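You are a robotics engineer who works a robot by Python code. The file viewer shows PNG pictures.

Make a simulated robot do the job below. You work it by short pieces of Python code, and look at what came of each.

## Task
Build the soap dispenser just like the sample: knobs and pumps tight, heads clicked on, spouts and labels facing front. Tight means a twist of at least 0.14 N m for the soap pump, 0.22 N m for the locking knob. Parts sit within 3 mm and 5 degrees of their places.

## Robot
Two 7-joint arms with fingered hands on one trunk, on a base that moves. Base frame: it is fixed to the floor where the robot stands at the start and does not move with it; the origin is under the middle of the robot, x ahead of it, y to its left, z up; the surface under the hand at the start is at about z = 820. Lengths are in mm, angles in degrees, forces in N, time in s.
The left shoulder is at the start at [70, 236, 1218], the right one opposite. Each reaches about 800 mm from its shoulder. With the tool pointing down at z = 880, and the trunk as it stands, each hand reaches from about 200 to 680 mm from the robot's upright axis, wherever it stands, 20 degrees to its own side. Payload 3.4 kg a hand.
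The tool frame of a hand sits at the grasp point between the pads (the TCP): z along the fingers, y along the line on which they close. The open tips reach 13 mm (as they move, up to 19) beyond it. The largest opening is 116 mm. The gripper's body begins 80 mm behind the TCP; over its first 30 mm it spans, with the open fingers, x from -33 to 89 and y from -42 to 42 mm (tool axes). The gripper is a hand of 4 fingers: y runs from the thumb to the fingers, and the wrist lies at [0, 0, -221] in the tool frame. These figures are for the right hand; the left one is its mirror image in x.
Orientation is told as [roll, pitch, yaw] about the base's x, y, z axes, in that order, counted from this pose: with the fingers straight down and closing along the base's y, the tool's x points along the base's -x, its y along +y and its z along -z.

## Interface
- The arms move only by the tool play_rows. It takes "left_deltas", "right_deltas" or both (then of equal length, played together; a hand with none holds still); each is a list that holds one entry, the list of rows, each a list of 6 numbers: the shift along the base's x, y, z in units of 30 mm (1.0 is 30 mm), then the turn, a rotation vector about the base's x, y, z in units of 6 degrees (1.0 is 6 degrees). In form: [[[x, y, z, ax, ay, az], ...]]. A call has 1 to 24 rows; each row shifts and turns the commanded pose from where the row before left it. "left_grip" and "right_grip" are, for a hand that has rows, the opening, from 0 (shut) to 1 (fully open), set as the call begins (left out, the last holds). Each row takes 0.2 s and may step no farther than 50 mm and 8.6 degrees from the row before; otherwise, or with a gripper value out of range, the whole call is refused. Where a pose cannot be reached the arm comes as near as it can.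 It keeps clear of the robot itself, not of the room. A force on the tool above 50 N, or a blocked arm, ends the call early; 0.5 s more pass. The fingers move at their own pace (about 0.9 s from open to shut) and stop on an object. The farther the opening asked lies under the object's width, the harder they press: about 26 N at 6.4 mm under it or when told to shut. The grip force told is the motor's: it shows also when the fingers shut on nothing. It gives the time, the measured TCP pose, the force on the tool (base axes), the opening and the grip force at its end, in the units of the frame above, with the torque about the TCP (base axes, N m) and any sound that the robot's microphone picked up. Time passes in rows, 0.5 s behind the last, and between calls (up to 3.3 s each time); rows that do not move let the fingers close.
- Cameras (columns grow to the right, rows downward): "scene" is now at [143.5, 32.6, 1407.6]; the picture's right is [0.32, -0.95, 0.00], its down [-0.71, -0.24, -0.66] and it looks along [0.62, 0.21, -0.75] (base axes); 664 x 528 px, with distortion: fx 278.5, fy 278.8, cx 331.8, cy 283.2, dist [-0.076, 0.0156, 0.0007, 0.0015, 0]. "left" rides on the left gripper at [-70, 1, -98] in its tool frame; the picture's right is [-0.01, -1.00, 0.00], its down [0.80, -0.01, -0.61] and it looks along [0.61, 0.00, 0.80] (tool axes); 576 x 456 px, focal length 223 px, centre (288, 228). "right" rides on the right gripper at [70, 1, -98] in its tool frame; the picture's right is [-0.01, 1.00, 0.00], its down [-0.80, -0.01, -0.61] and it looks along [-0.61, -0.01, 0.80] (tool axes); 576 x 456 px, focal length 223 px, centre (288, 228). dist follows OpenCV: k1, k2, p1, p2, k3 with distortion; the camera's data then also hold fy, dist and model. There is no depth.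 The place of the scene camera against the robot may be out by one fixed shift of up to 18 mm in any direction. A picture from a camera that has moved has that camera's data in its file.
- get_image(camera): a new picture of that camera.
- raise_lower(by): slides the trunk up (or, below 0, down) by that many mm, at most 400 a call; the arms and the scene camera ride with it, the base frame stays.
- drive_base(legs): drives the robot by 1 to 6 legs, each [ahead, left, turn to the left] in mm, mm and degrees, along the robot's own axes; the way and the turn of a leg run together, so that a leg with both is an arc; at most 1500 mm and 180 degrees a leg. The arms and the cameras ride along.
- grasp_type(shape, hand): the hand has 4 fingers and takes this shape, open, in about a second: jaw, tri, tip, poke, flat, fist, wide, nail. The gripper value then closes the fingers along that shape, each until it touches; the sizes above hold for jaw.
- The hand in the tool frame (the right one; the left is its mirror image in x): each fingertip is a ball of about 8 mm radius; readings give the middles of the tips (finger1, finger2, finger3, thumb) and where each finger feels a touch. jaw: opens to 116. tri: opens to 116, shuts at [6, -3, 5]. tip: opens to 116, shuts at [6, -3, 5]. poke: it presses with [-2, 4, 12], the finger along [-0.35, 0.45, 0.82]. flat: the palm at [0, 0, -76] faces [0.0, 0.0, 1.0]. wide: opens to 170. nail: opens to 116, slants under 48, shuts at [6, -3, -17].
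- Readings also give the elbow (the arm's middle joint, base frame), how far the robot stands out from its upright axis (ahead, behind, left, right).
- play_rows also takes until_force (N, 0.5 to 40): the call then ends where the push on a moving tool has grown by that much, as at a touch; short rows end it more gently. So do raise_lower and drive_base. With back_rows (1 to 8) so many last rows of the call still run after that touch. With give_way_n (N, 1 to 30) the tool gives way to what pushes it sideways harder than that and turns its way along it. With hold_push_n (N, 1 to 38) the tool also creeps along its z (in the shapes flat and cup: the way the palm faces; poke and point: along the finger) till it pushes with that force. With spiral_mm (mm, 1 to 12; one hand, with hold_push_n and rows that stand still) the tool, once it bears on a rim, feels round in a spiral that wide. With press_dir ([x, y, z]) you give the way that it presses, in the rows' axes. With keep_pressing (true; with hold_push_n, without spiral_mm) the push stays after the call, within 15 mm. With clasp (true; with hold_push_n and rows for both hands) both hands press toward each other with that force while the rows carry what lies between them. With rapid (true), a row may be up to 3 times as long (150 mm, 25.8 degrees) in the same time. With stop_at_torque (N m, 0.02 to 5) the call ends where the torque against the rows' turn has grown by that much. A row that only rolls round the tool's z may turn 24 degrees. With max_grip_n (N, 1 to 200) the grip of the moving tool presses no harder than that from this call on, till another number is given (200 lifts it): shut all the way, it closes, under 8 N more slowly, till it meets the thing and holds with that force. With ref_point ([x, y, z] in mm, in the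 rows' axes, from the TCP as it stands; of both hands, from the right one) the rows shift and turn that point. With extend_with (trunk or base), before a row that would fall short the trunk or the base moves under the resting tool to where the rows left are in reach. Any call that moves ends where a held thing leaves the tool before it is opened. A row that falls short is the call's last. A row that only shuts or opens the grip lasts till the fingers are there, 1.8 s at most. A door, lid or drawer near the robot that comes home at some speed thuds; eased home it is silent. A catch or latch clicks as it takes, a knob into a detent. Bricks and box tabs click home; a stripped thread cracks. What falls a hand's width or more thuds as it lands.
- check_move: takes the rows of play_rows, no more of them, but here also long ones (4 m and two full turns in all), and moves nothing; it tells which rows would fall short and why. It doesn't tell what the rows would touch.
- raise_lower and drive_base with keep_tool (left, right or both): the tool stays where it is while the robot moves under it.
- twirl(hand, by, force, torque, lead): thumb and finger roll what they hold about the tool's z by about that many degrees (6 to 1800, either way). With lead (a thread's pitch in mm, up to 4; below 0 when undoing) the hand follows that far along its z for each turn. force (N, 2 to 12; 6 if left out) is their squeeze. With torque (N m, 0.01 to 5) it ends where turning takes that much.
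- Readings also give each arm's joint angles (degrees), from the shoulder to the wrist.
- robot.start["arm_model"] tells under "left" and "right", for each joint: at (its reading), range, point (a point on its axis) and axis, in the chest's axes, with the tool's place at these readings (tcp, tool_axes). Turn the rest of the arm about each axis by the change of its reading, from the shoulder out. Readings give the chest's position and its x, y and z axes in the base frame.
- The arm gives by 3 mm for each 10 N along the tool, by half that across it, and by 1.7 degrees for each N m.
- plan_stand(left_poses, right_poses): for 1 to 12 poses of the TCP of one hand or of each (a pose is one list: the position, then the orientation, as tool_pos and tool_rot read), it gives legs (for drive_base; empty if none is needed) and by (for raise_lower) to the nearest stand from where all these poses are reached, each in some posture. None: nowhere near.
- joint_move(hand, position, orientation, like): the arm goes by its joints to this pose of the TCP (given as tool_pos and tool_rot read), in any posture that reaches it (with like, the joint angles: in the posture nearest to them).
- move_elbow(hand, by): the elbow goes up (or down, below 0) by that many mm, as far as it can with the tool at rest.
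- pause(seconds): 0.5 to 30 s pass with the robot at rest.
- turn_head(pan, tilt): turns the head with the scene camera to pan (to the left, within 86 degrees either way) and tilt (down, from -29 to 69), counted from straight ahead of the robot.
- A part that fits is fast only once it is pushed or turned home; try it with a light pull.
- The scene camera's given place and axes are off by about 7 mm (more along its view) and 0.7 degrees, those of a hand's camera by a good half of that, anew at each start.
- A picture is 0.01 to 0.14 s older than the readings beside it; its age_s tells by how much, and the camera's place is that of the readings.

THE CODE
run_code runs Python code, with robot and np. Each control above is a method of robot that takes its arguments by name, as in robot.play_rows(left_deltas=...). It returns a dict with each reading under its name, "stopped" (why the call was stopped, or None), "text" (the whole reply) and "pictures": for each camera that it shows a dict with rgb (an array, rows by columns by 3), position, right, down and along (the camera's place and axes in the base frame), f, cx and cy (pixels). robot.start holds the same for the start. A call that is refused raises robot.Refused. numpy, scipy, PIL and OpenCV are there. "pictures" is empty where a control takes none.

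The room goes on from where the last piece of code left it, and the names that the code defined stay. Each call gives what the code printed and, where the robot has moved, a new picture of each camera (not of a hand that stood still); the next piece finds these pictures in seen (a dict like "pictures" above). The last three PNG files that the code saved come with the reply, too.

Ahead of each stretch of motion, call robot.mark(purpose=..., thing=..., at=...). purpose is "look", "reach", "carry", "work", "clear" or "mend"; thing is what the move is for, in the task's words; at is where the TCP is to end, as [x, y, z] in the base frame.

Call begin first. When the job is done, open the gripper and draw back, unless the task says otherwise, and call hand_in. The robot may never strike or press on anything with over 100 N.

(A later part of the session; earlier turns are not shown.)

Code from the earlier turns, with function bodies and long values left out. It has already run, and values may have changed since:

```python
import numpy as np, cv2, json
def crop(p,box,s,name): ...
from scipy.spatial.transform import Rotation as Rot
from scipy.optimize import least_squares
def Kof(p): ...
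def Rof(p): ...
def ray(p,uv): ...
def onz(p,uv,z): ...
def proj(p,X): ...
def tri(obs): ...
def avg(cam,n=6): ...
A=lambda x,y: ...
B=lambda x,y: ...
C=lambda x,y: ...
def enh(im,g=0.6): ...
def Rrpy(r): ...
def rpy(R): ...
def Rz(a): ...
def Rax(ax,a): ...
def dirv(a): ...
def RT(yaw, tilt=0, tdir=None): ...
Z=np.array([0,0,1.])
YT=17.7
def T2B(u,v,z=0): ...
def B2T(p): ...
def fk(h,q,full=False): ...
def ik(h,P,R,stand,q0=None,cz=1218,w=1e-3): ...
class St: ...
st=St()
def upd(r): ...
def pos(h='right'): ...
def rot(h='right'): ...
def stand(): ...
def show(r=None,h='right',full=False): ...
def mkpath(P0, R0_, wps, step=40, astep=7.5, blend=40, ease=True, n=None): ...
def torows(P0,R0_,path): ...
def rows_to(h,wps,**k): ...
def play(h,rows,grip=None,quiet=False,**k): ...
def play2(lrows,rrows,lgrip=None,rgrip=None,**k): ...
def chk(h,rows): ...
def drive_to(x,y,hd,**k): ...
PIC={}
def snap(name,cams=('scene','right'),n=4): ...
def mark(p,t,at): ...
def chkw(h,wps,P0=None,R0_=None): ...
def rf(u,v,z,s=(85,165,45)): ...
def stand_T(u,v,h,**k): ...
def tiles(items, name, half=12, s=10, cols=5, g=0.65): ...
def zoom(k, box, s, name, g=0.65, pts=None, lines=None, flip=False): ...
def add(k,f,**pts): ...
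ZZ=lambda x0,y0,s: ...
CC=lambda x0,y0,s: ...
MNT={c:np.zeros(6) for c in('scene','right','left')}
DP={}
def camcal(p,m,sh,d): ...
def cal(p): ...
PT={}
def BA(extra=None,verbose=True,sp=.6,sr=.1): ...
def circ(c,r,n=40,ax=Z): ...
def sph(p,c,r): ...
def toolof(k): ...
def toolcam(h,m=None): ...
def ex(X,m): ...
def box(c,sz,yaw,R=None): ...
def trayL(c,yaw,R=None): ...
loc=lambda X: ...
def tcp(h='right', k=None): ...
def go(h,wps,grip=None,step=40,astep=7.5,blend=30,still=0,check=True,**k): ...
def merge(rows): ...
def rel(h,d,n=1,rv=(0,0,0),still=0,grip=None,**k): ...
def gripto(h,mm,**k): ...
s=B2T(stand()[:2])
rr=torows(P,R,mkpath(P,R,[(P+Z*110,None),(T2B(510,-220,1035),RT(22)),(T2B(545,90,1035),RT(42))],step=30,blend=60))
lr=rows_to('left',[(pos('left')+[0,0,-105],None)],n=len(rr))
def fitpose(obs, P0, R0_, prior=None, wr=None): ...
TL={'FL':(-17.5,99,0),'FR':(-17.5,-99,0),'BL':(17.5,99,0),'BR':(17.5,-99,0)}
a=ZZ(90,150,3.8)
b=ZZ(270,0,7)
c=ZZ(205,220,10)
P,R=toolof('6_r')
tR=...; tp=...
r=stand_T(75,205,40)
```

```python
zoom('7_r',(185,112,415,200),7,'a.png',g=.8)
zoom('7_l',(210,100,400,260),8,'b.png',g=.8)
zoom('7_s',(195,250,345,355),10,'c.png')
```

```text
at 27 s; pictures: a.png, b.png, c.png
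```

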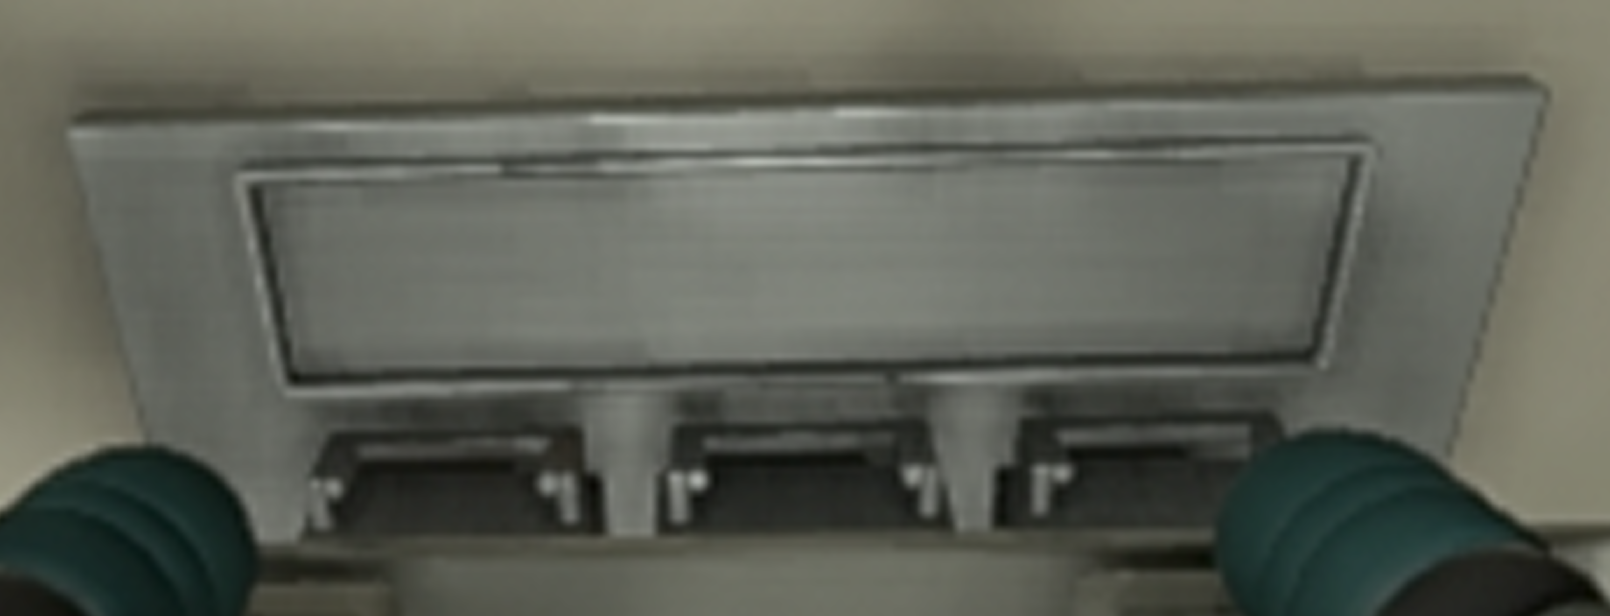

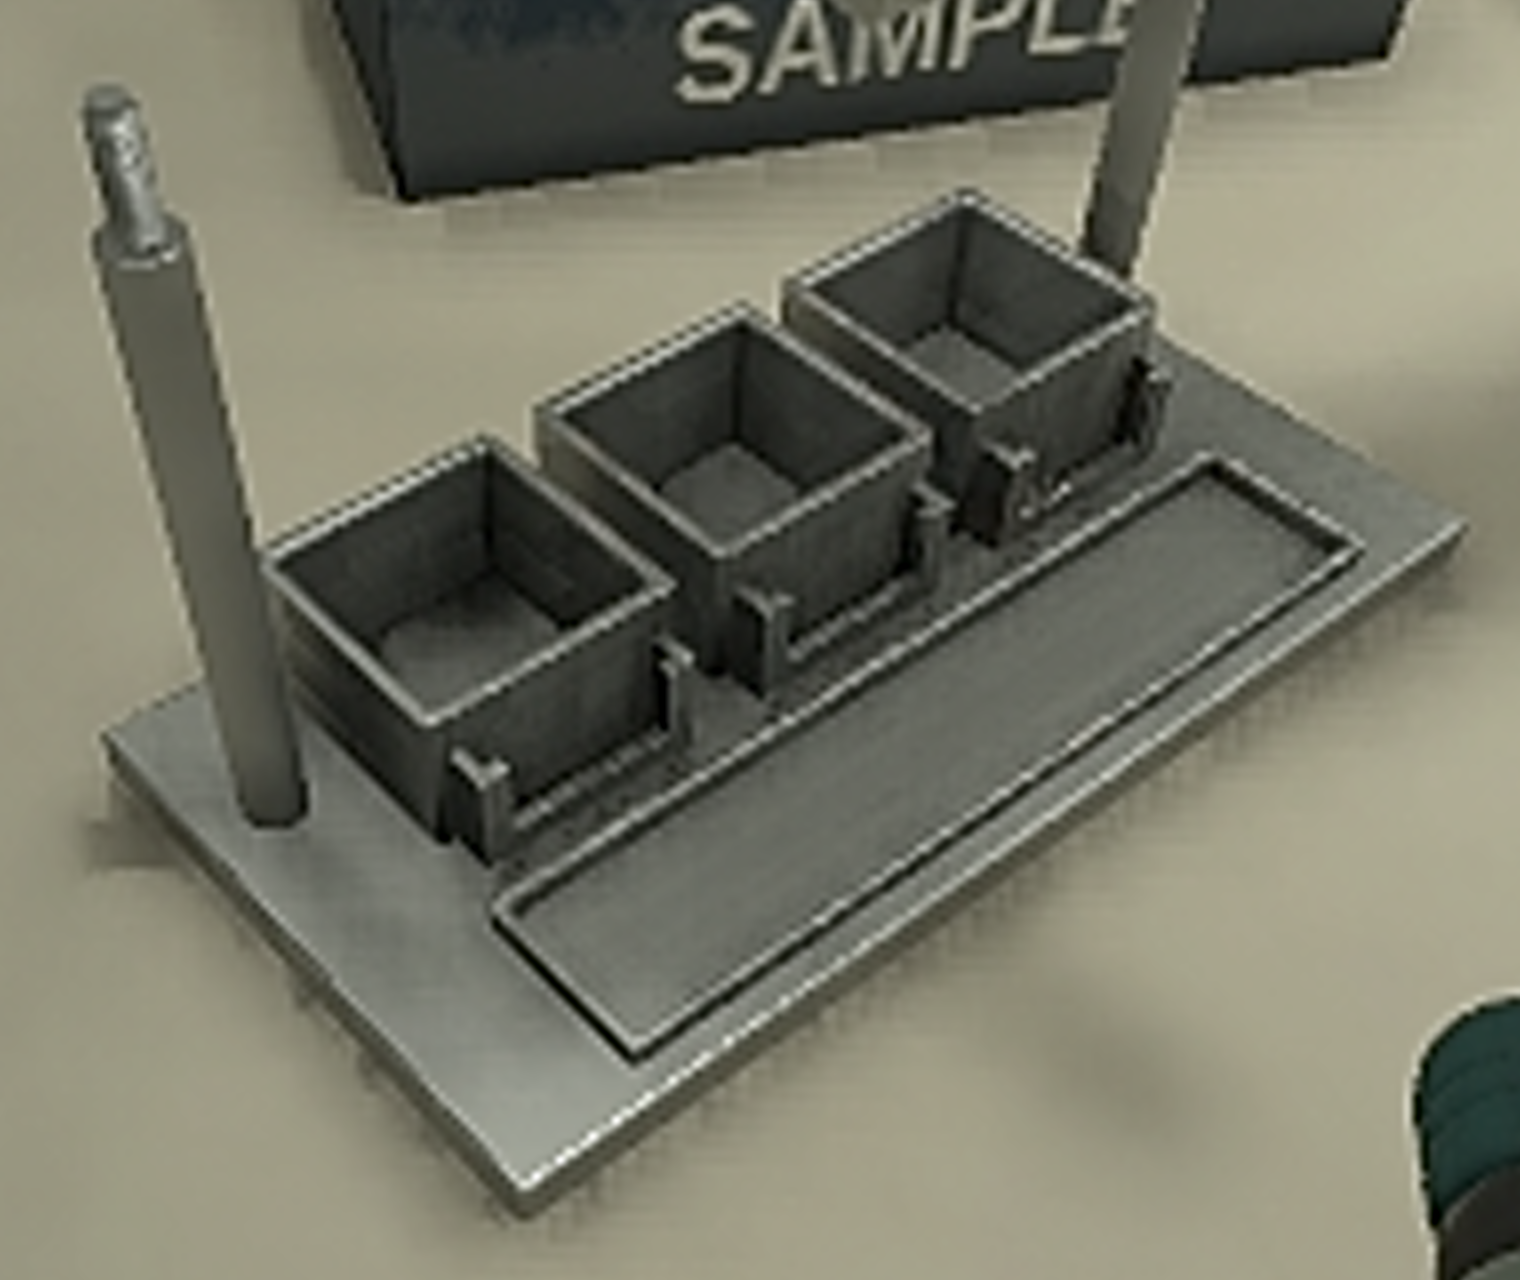

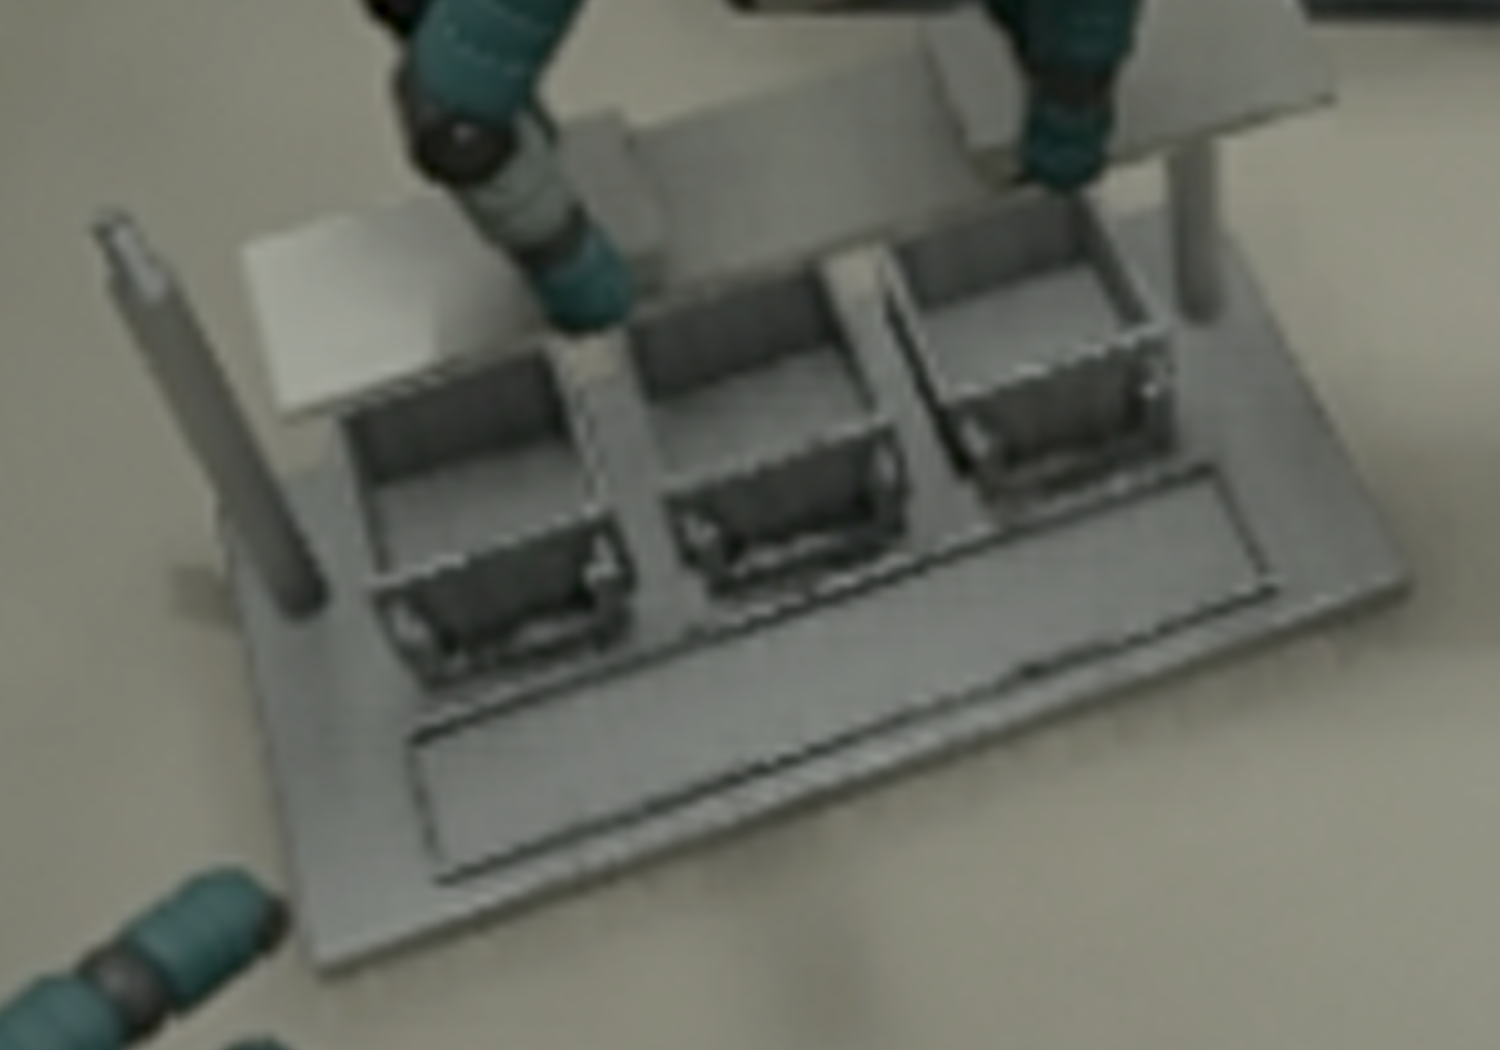

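```python
BM=dict(x=455.,y=565.,z=828.,yaw=42.,af=-100.,ab=38.,W=132.,r0=-91.,r1=-51.,rl=102.,rh=3.,pit=70.,ha=27.5,hb=27.5,ph=35.,pb=118.,pt=150.,ps=130.,la=-38.,lb=19.,lh=22.,cb=23.,ca=-29.)
def bl(n,m):
    t=n.split('_');sa={'F':-1,'B':1};sb={'L':1,'R':-1};ic={'G':1,'O':0,'P':-1}
    if t[0]=='base': return (m['af'] if t[1][0]=='F' else m['ab'],sb[t[1][1]]*m['W'],0)
    if t[0]=='rec': return (m['r0'] if t[1][0]=='F' else m['r1'],sb[t[1][1]]*m['rl'],m['rh'])
    if t[0]=='pk': return (sa[t[2][0]]*m['ha'],ic[t[1]]*m['pit']+sb[t[2][1]]*m['hb'],m['ph'])
    if t[0]=='post': return (0,sb[t[1]]*m['pb'],{'top':m['pt'],'sh':m['ps'],'foot':0}[t[2]])
    if t[0]=='lip': return (m['la'],ic[t[1]]*m['pit']+sb[t[2]]*m['lb'],m['lh'])
    if t[0]=='ch': return (m['ca'],ic[t[1]]*m['pit']+sb[t[2]]*m['cb'],m['lh'])
def BW(X,m=None):
    m=m or BM;return np.array(X,float)@Rz(m['yaw']).T+[m['x'],m['y'],m['z']]
def BL_(X,m=None):
    m=m or BM;return (np.array(X,float)-[m['x'],m['y'],m['z']])@Rz(m['yaw'])
BO={}
def badd(k,f,**pts):
    for n,uv in pts.items(): BO[(k,n)]=np.array(f(*uv),float)
badd('7_r',ZZ(185,112,7),base_FR=(68,128),base_FL=(1549,93),rec_FR=(241,179),rec_FL=(1373,150),rec_BR=(288,391),rec_BL=(1323,366),lip_P_R=(331,487),lip_P_L=(549,484),lip_O_R=(696,480),lip_O_L=(916,475),lip_G_R=(1061,470),ch_P_R=(322,528),ch_P_L=(570,521),ch_O_R=(680,520),ch_O_L=(930,513),ch_G_R=(1041,510))
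badd('7_l',ZZ(210,100,8),base_FL=(523,1192),base_FR=(1468,527),base_BL=(103,738),rec_FL=(637,1047),rec_FR=(1355,548),rec_BL=(497,908),rec_BR=(1211,457),pk_G_FL=(428,722),pk_G_FR=(668,590),pk_G_BR=(481,441),pk_G_BL=(265,567),pk_O_FL=(718,554),pk_O_FR=(924,438),pk_O_BR=(741,309),pk_O_BL=(541,417),pk_P_FL=(975,409),pk_P_FR=(1148,305),pk_P_BR=(962,193),pk_P_BL=(787,292),post_L_top=(104,96),post_L_sh=(142,240),post_L_foot=(272,806),lip_G_L=(497,768),ch_G_L=(455,755),lip_O_L=(781,601),ch_O_L=(737,590))
badd('7_s',ZZ(195,250,10),base_FL=(318,962),base_FR=(1413,578),rec_FL=(440,873),rec_FR=(1274,585),rec_BL=(412,732),rec_BR=(1213,462),post_L_top=(108,222),post_L_foot=(298,596),post_R_foot=(1199,303))
badd('0_l',CC(0,0,5),base_FL=(626,652),base_BL=(110,257),rec_FL=(637,563),rec_BL=(499,454),pk_G_BL=(72,163),pk_G_FL=(338,373),pk_G_FR=(414,185),pk_O_FL=(441,135))
badd('0_l',ZZ(60,0,13),lip_G_L=(297,1000),lip_G_R=(447,655),lip_O_L=(565,388),ch_G_L=(195,950),ch_G_R=(375,540),ch_O_L=(455,340))
badd('2_l',ZZ(80,0,7),post_R_top=(720,1068))
badd('2_l',CC(0,0,2.5),base_FR=(605,588),post_L_top=(10,592),post_R_foot=(520,519))
def fitbase(free=None,keys=None,sp=.6,sr=.1,store=True):
    free=free or list(BM);ob={a:b for a,b in BO.items() if keys is None or a[0] in keys};ks=sorted({k for k,n in ob})
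    def f(x,det=False):
        m=dict(BM);m.update(zip(free,x));d=x[len(free):].reshape(-1,6);r=[];o={}
        for j,k in enumerate(ks):
            ns=[n for a,n in ob if a==k];c=camcal(PIC[k],MNT[PIC[k]['cam']],MNT['shift'],d[j])
            e=proj(c,BW([bl(n,m) for n in ns],m)).reshape(-1,2)-np.array([ob[(k,n)] for n in ns]);r.append(e.ravel()/.4);o[k]=(ns,e,d[j])
        if det: return m,o
        return np.r_[np.concatenate(r),(d/[sp,sp,sp,sr,sr,sr]).ravel()]
    s=least_squares(f,np.r_[[BM[a] for a in free],np.zeros(6*len(ks))],loss='soft_l1',f_scale=2);m,o=f(s.x,True)
    print({a:round(float(m[a]),2) for a in free})
    for k,(ns,e,d) in o.items():
        print(k,np.sqrt((e**2).mean()).round(2),d,[(n,x.round(1).tolist()) for n,x in zip(ns,e) if abs(x).max()>.9])
        if store: DP[k]=d
    if store: BM.update(m)
    return m
fitbase();
```

```text
{'x': 469.03, 'y': 572.17, 'z': 833.15, 'yaw': 42.62, 'af': -99.3, 'ab': 37.78, 'W': 132.82, 'r0': -91.14, 'r1': -51.33, 'rl': 101.31, 'rh': 4.4, 'pit': 69.62, 'ha': 28.06, 'hb': 27.71, 'ph': 31.44, 'pb': 117.35, 'pt': 138.73, 'ps': 119.13, 'la': -38.66, 'lb': 20.74, 'lh': 23.2, 'cb': 24.24, 'ca': -30.51}
0_l 0.35 [-0.48  0.41  0.34  0.08  0.13  0.03] []
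2_l 0.76 [-0.03  0.24  1.16  0.26 -0.   -0.02] [('base_FR', [0.1, -1.0]), ('post_R_foot', [1.0, 1.1])]
7_l 0.37 [-0.14 -0.66 -1.24 -0.12  0.04 -0.04] [('pk_G_BL', [-1.3, -0.8])]
7_r 0.25 [ 0.82 -0.17 -0.48 -0.06 -0.1  -0.  ] []
7_s 0.35 [-0.06  0.13  0.15  0.04  0.02  0.02] []
at 27 s; pictures: none, as the robot has not moved
```

```python
P,R=toolof('6_r');G_t=R.T@(tp-P);G_R=R.T@tR
def tool_for(Pobj,Robj): 
    Rt=Robj@G_R.T; return np.array(Pobj)-Rt@G_t,Rt
rc=BW([(BM['r0']+BM['r1'])/2,0,0]);Rb=Rz(BM['yaw'])
mark('carry','drip tray',tool_for(rc+Z*4,Rb)[0])
go('right',[tool_for(rc+Z*60-Rb[:,0]*6,Rb),tool_for(rc+Z*17,Rb)],step=24,blend=25)
snap('8',('scene','right','left'))
def baseL(m=None):
    m=m or BM;L=[]
    q=lambda p:BW([bl(p+c,m) for c in('FL','FR','BR','BL','FL')],m)
    L+=[q('base_'),q('rec_')]+[q('pk_%s_'%c) for c in 'GOP']
    for s in 'LR': L+=[circ(BW(bl('post_%s_top'%s,m),m),4),circ(BW(bl('post_%s_sh'%s,m),m),7)]
    for c in 'GOP':
        for s in 'LR':
            a=np.array(bl('ch_%s_%s'%(c,s),m));b=np.array(bl('lip_%s_%s'%(c,s),m));L.append(BW([a,[b[0],a[1],a[2]],b],m))
    return [(l,(0,255,255)) for l in L]
P,R=toolof('8_r');L=trayL(P+R@G_t,0,R@G_R)+baseL()
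zoom('8_r',(90,150,490,330),3.8,'a.png',lines=L)
zoom('8_l',(250,120,400,260),9,'b.png',lines=L)
```

```text
R t 28.9 stop: None pos=[412.9, 522.4, 866.9] rot=[0.1, 12.0, 42.6] force=[0.2, -0.5, -0.3] torque=[0.02, -0.02, 0.0] gap=72.0 force=0.1 joint angles=[71.9, 37.7, -88.0, 82.8, -92.8, 85.1, 149.7]
    | right_touch: [-, [-19.1, 42.1, 5.6], [-18.7, -41.5, 5.0], -]
    | right joints allow a turn about the tool's z of: [20.0, -320.0]
at 29 s; pictures: scene, right, a.png, b.png
```

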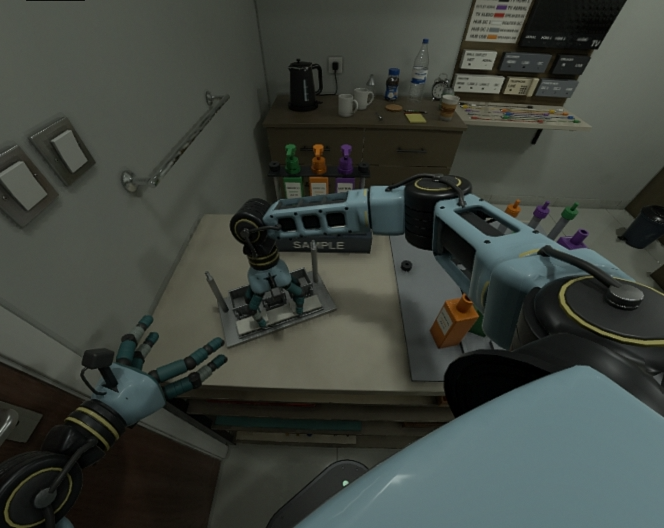

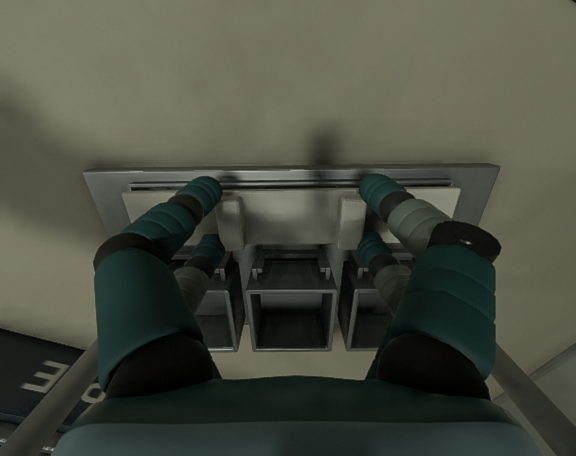

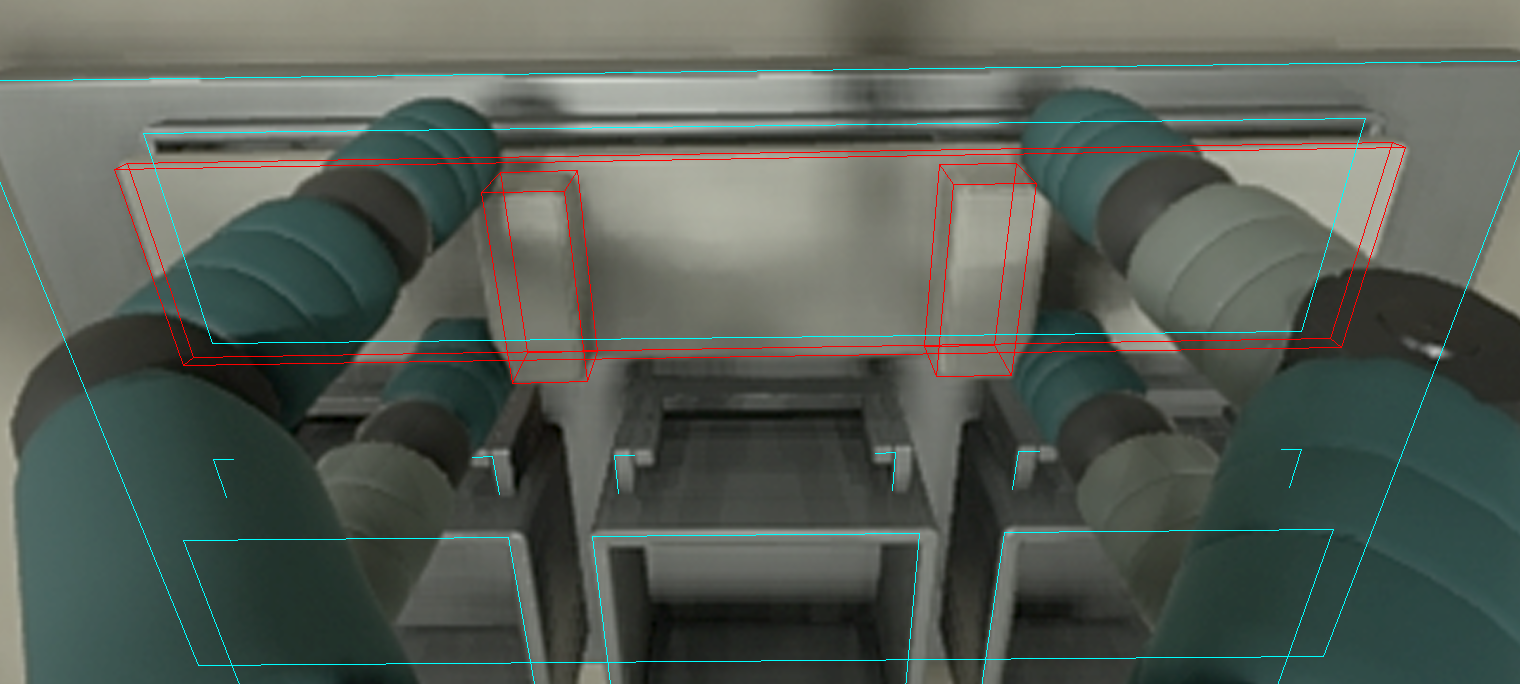

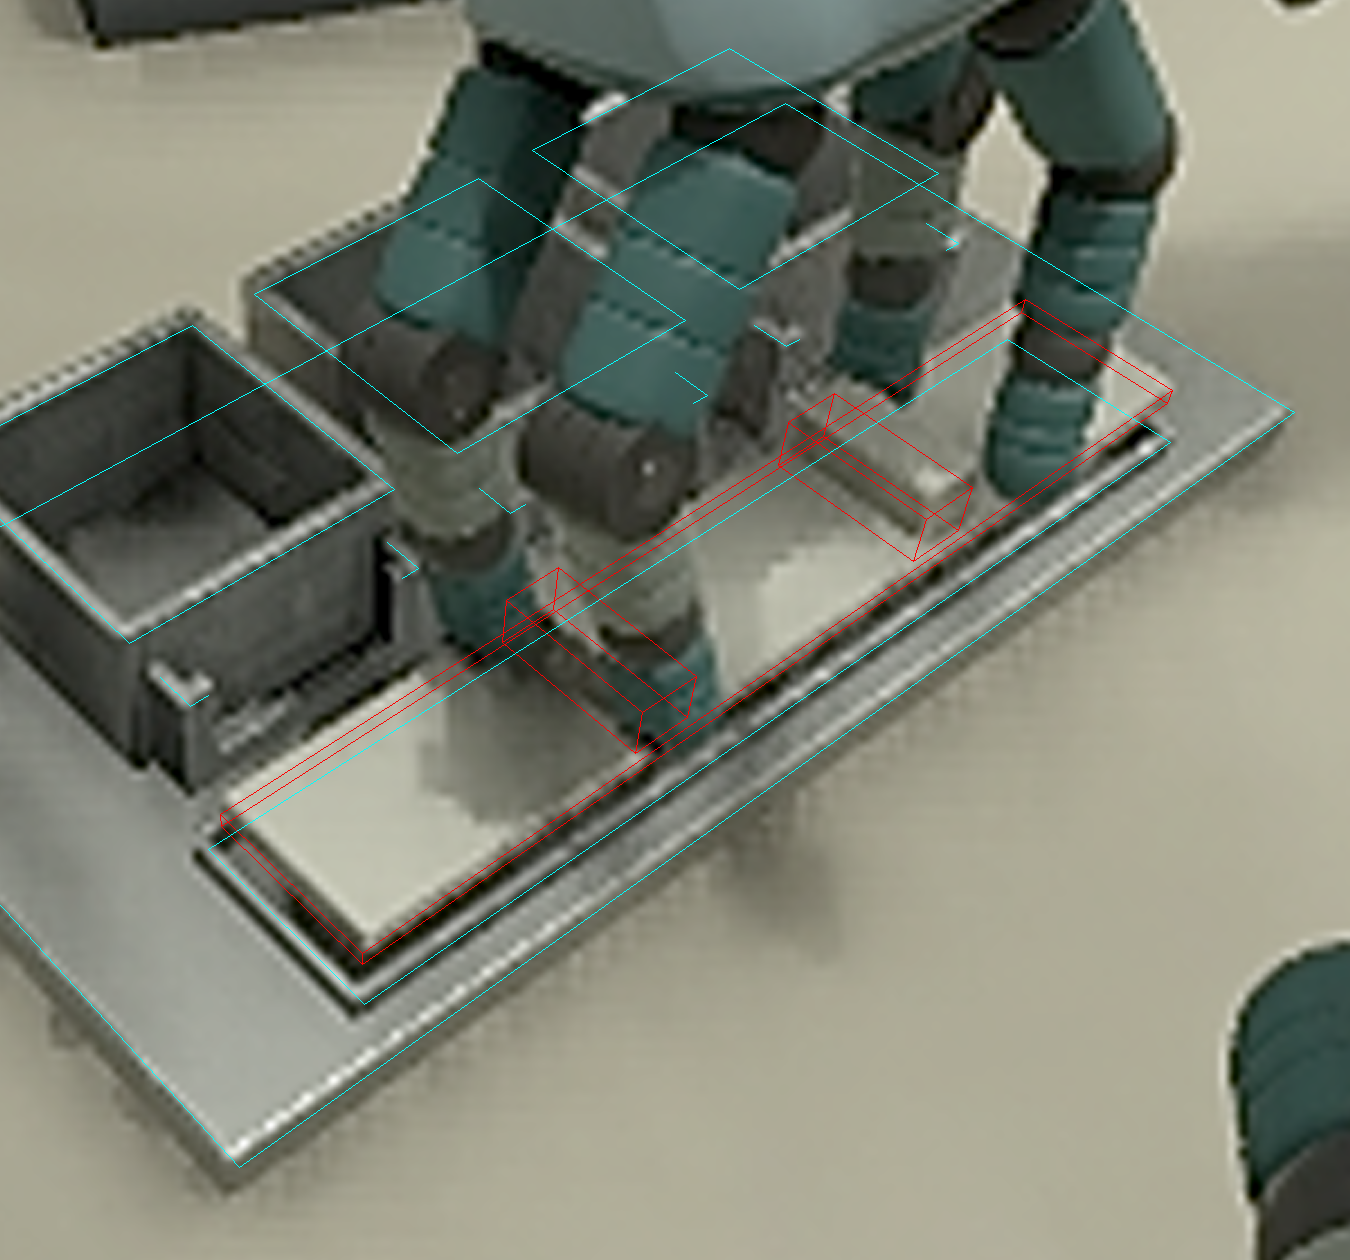

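```python
badd('8_r',ZZ(90,150,3.8),rec_FR=(151,131),rec_FL=(1377,118),pk_O_FR=(603,537),pk_O_FL=(929,533),lip_O_R=(640,457),lip_O_L=(886,454),ch_O_R=(628,492),ch_O_L=(903,489),lip_P_L=(486,458),lip_G_R=(1042,453),pk_P_FL=(518,538),pk_G_FR=(1011,532))
fitbase();DP['8_l']=DP['7_l'];DP['8_s']=DP['7_s']
a=ZZ(90,150,3.8);b=ZZ(250,120,9)
P,R=toolof('8_r')
tp,tR=fitpose([('8_r',TL['FR'],a(121,168)),('8_r',TL['FL'],a(1409,147)),('8_r',(17.5,28,0),a(937,354)),('8_r',(17.5,-28,0),a(586,358)),('8_l',TL['BL'],b(218,803)),('8_l',TL['FL'],b(368,942)),('8_l',TL['FR'],b(1176,387))],P+R@G_t,R@G_R)
print(BL_(tp),(BM['r0']+BM['r1'])/2,Rot.from_matrix(Rz(-BM['yaw'])@tR).as_euler('xyz',degrees=True))
```

```text
{'x': 468.58, 'y': 572.45, 'z': 833.31, 'yaw': 42.6, 'af': -99.26, 'ab': 37.77, 'W': 132.72, 'r0': -91.34, 'r1': -51.4, 'rl': 101.24, 'rh': 4.63, 'pit': 69.38, 'ha': 28.02, 'hb': 27.65, 'ph': 31.41, 'pb': 117.26, 'pt': 138.65, 'ps': 119.05, 'la': -38.44, 'lb': 21.09, 'lh': 23.08, 'cb': 24.24, 'ca': -30.54}
0_l 0.38 [-0.56  0.55  0.35  0.1   0.17  0.03] []
2_l 0.76 [-0.12  0.34  1.07  0.3   0.01  0.  ] [('base_FR', [0.1, -1.0]), ('post_R_foot', [1.0, 1.2])]
7_l 0.37 [-0.28 -0.46 -1.21 -0.11  0.06 -0.03] [('pk_G_BL', [-1.2, -0.9])]
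7_r 0.28 [ 0.61  0.03 -0.53 -0.04 -0.07  0.01] []
7_s 0.35 [-0.12  0.2   0.14  0.06  0.04  0.04] []
8_r 0.27 [ 0.52 -0.73  0.06 -0.01 -0.04 -0.01] []
res [-0.5 -0.9  0.1 -0.9 -2.3  0.7  2.9  0.8  0.5 -0.9 -0.3 -0.1 -0.4 -0.2]
[-72.37  -0.15  17.53] -71.36738671607766 [ 0.01 -3.45  0.27]
at 29 s; pictures: none, as the robot has not moved
```

```python
Rb=Rz(BM['yaw'])
rows=[np.r_[(Rb@[0.5,0.1,-3.5])/30,0,0,-.13/6].tolist()]*2+[[0,0,-1.5/30,0,0,0]]*7
r=play('right',rows,until_force=2.5);print(BL_(tcp()[0]),BL_(tcp()[0]+tcp()[1]@(R.T@(tp-P))))
snap('9',('right','left'))
zoom('9_r',(90,150,490,330),3.8,'a.png')
zoom('9_l',(250,120,400,260),9,'b.png')
```

```text
R t 31.1 stop: stopped in row 9 (right hand): the force on the tool changed by as much as was asked; the commanded pose now lies on the row's line, as far along as the tool got pos=[414.0, 521.9, 855.8] rot=[0.0, 12.0, 42.2] force=[-0.2, -1.5, 0.0] torque=[-0.05, 0.0, 0.02] gap=72.1 force=0.1 joint angles=[70.8, 37.1, -88.4, 81.3, -93.4, 83.8, 149.2]
    | right_touch: [-, [-19.0, 42.2, 5.2], [-18.8, -42.0, 4.8], -]
    | right joints allow a turn about the tool's z of: [20.0, -320.0]
    | stopped in row 9 (right hand): the force on the tool changed by as much as was asked; the commanded pose now lies on the row's line, as far along as the tool got
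[-74.75   0.08  22.19] [-71.61   0.09   5.66]
at 31 s; pictures: scene, right, a.png, b.png
```

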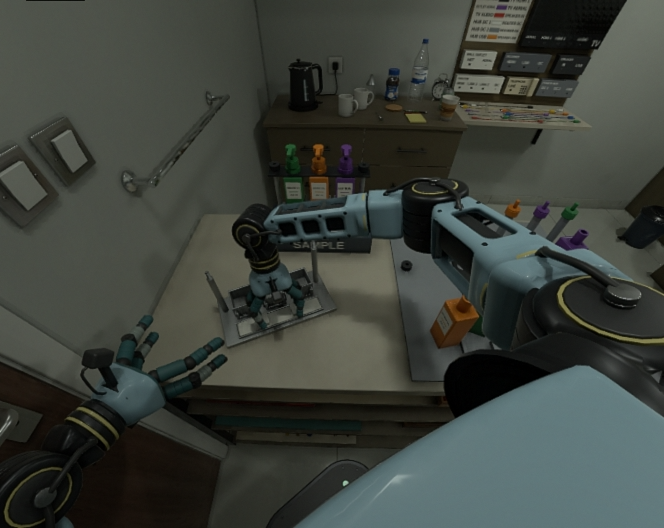

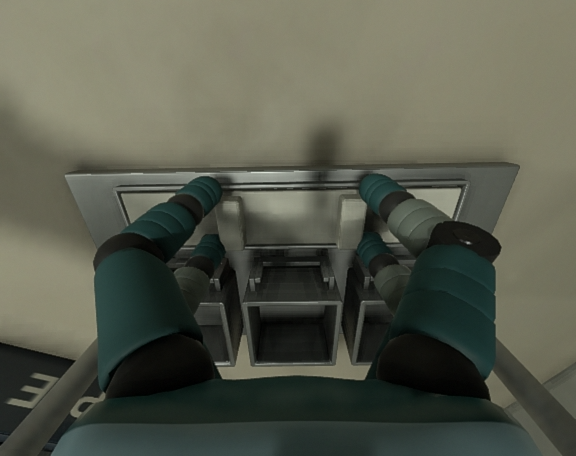

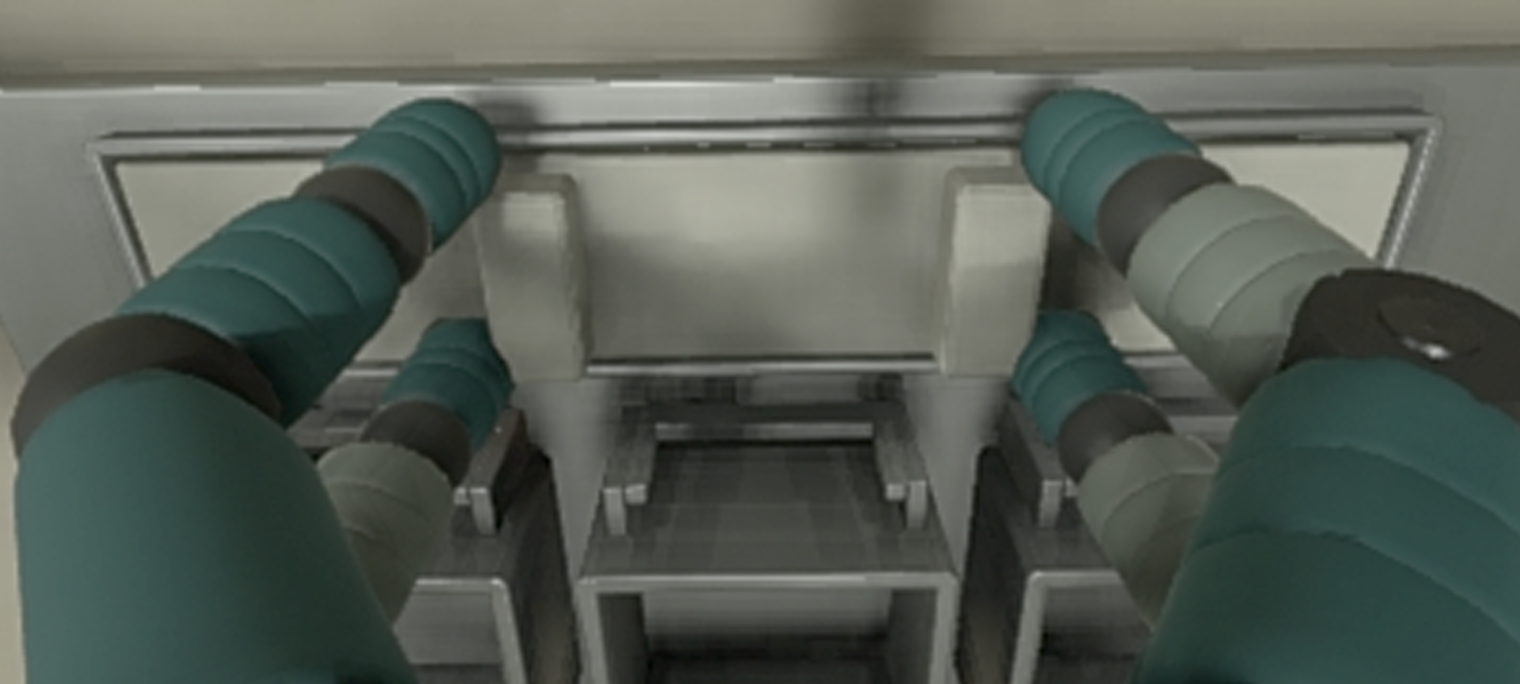

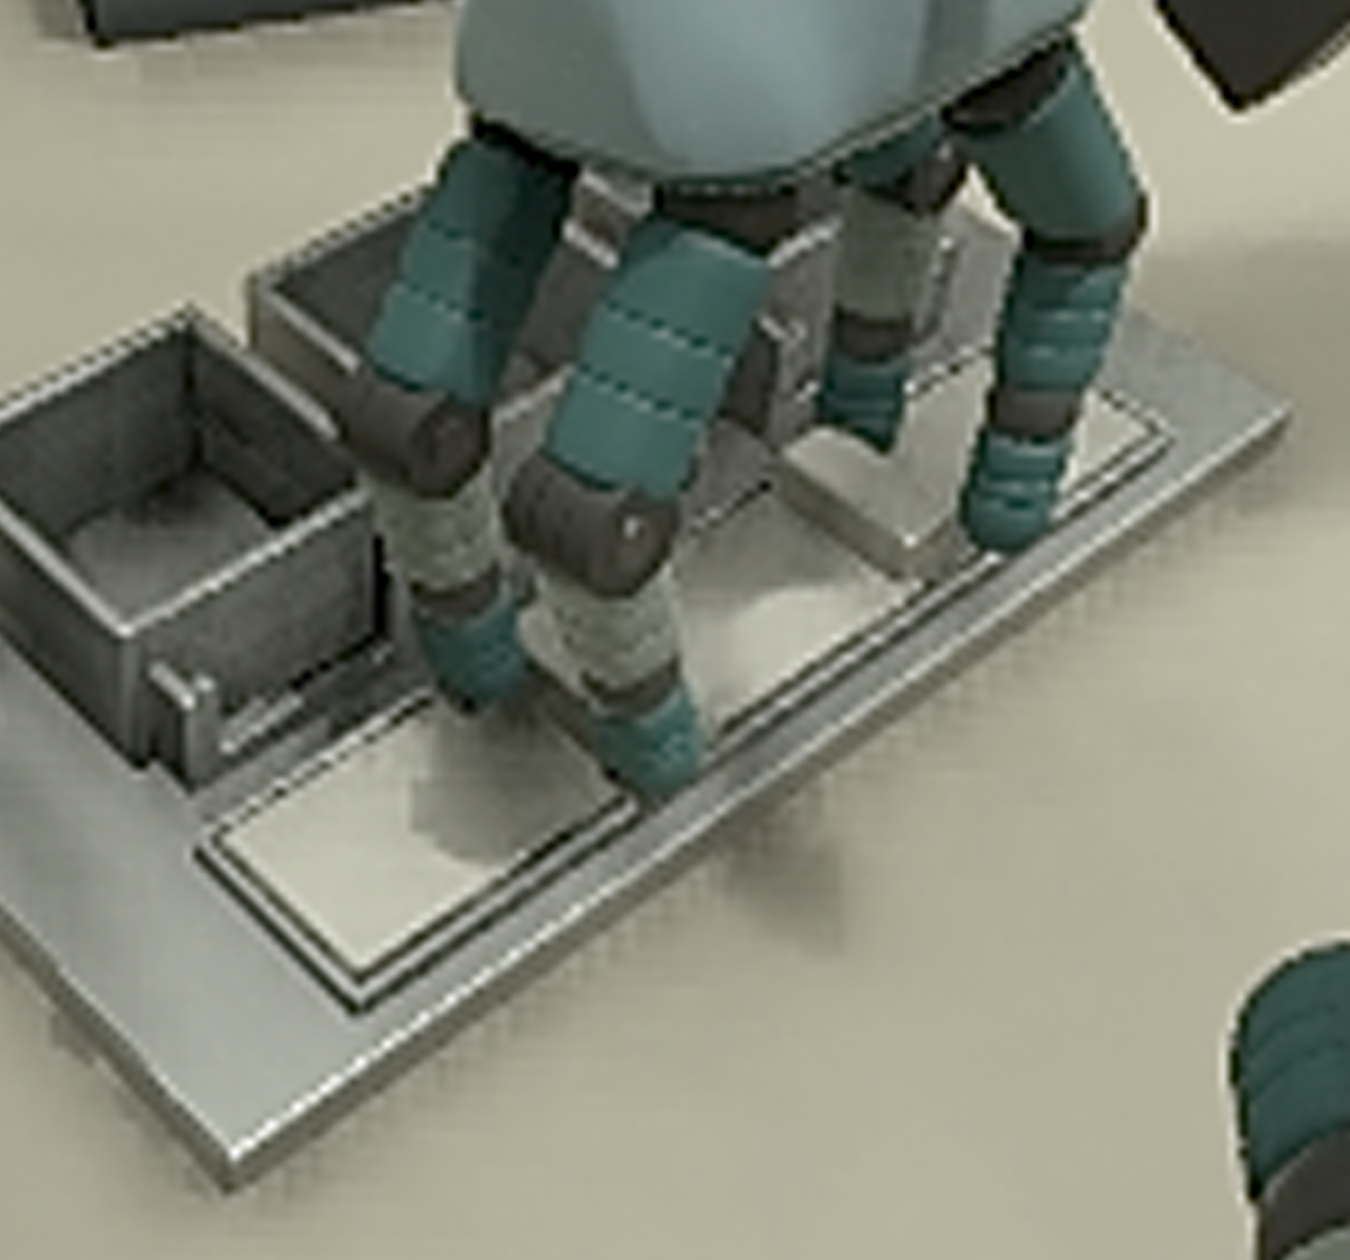

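```python
BA(ex,False)
for n in('plP','plG','plO'):
    X=PT[n];print(n,B2T(X))
    R=RT(18.5);T=X+R@[19,0,0]
    chkw('right',[(pos()+Z*150,RT(42)),(T2B(620,100,1030),RT(30)),(T+Z*160,R),(T+Z*60,R),(T,R),(T+Z*160,R),(T2B(620,100,1030),RT(30)),(BW([-52,69,120]),RT(42.6)),(BW([-52,69,44]),RT(42.6))])
```

```text
plP [ 643.77 -218.99  870.28]
CHK every row is in reach
plG [ 644.37 -298.12  869.65]
CHK every row is in reach
plO [ 644.05 -377.47  870.51]
CHK every row is in reach
at 31 s; pictures: scene
```

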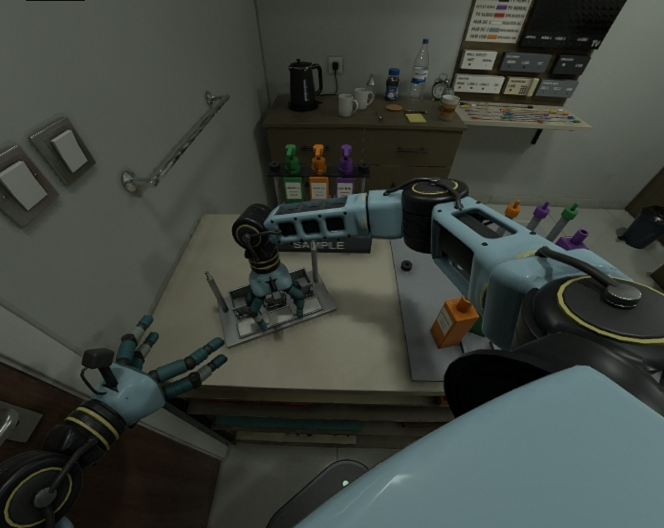

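```python
mark('clear','drip tray',pos()+Z*60)
play('right',[[0]*6]*2,grip=94/116,quiet=True)
rel('right',[0,0,30],2,quiet=True)
r=upd(robot.grasp_type(shape='jaw',hand='right'))
X=PT['plP'];R=RT(18.5);T=X+R@[19,0,0]
mark('reach','name plate (lotion)',T+Z*1)
go('right',[(BW([-76,-15,190]),RT(41)),(T2B(610,100,1035),RT(30)),(T+Z*150+dirv(YT+90)*30,R),(T+Z*45,R)],grip=60/116,blend=70)
snap('10',('scene','right','left'))
zoom('10_r',(150,100,430,300),5.5,'a.png')
zoom('10_l',(250,120,400,260),8,'b.png')
print(st.r['right_fingertips'],st.r['chest position'])
```

```text
R t 39.4 stop: None pos=[663.8, -18.7, 913.0] rot=[0.1, 0.2, 18.5] force=[-0.4, -0.4, 0.2] torque=[-0.01, 0.01, 0.02] gap=59.6 force=0.0 joint angles=[87.0, 124.8, -103.8, 88.7, -87.7, 74.0, 92.4]
    | right joints allow a turn about the tool's z of: [80.0, -260.0]
[[18.8, 38.6, 4.6], [-19.3, 37.6, 4.2], [-18.4, -37.7, 3.5], [19.4, -38.5, 3.6]] [11.9, 213.0, 1218.6]
at 39 s; pictures: scene, right, a.png, b.png
```

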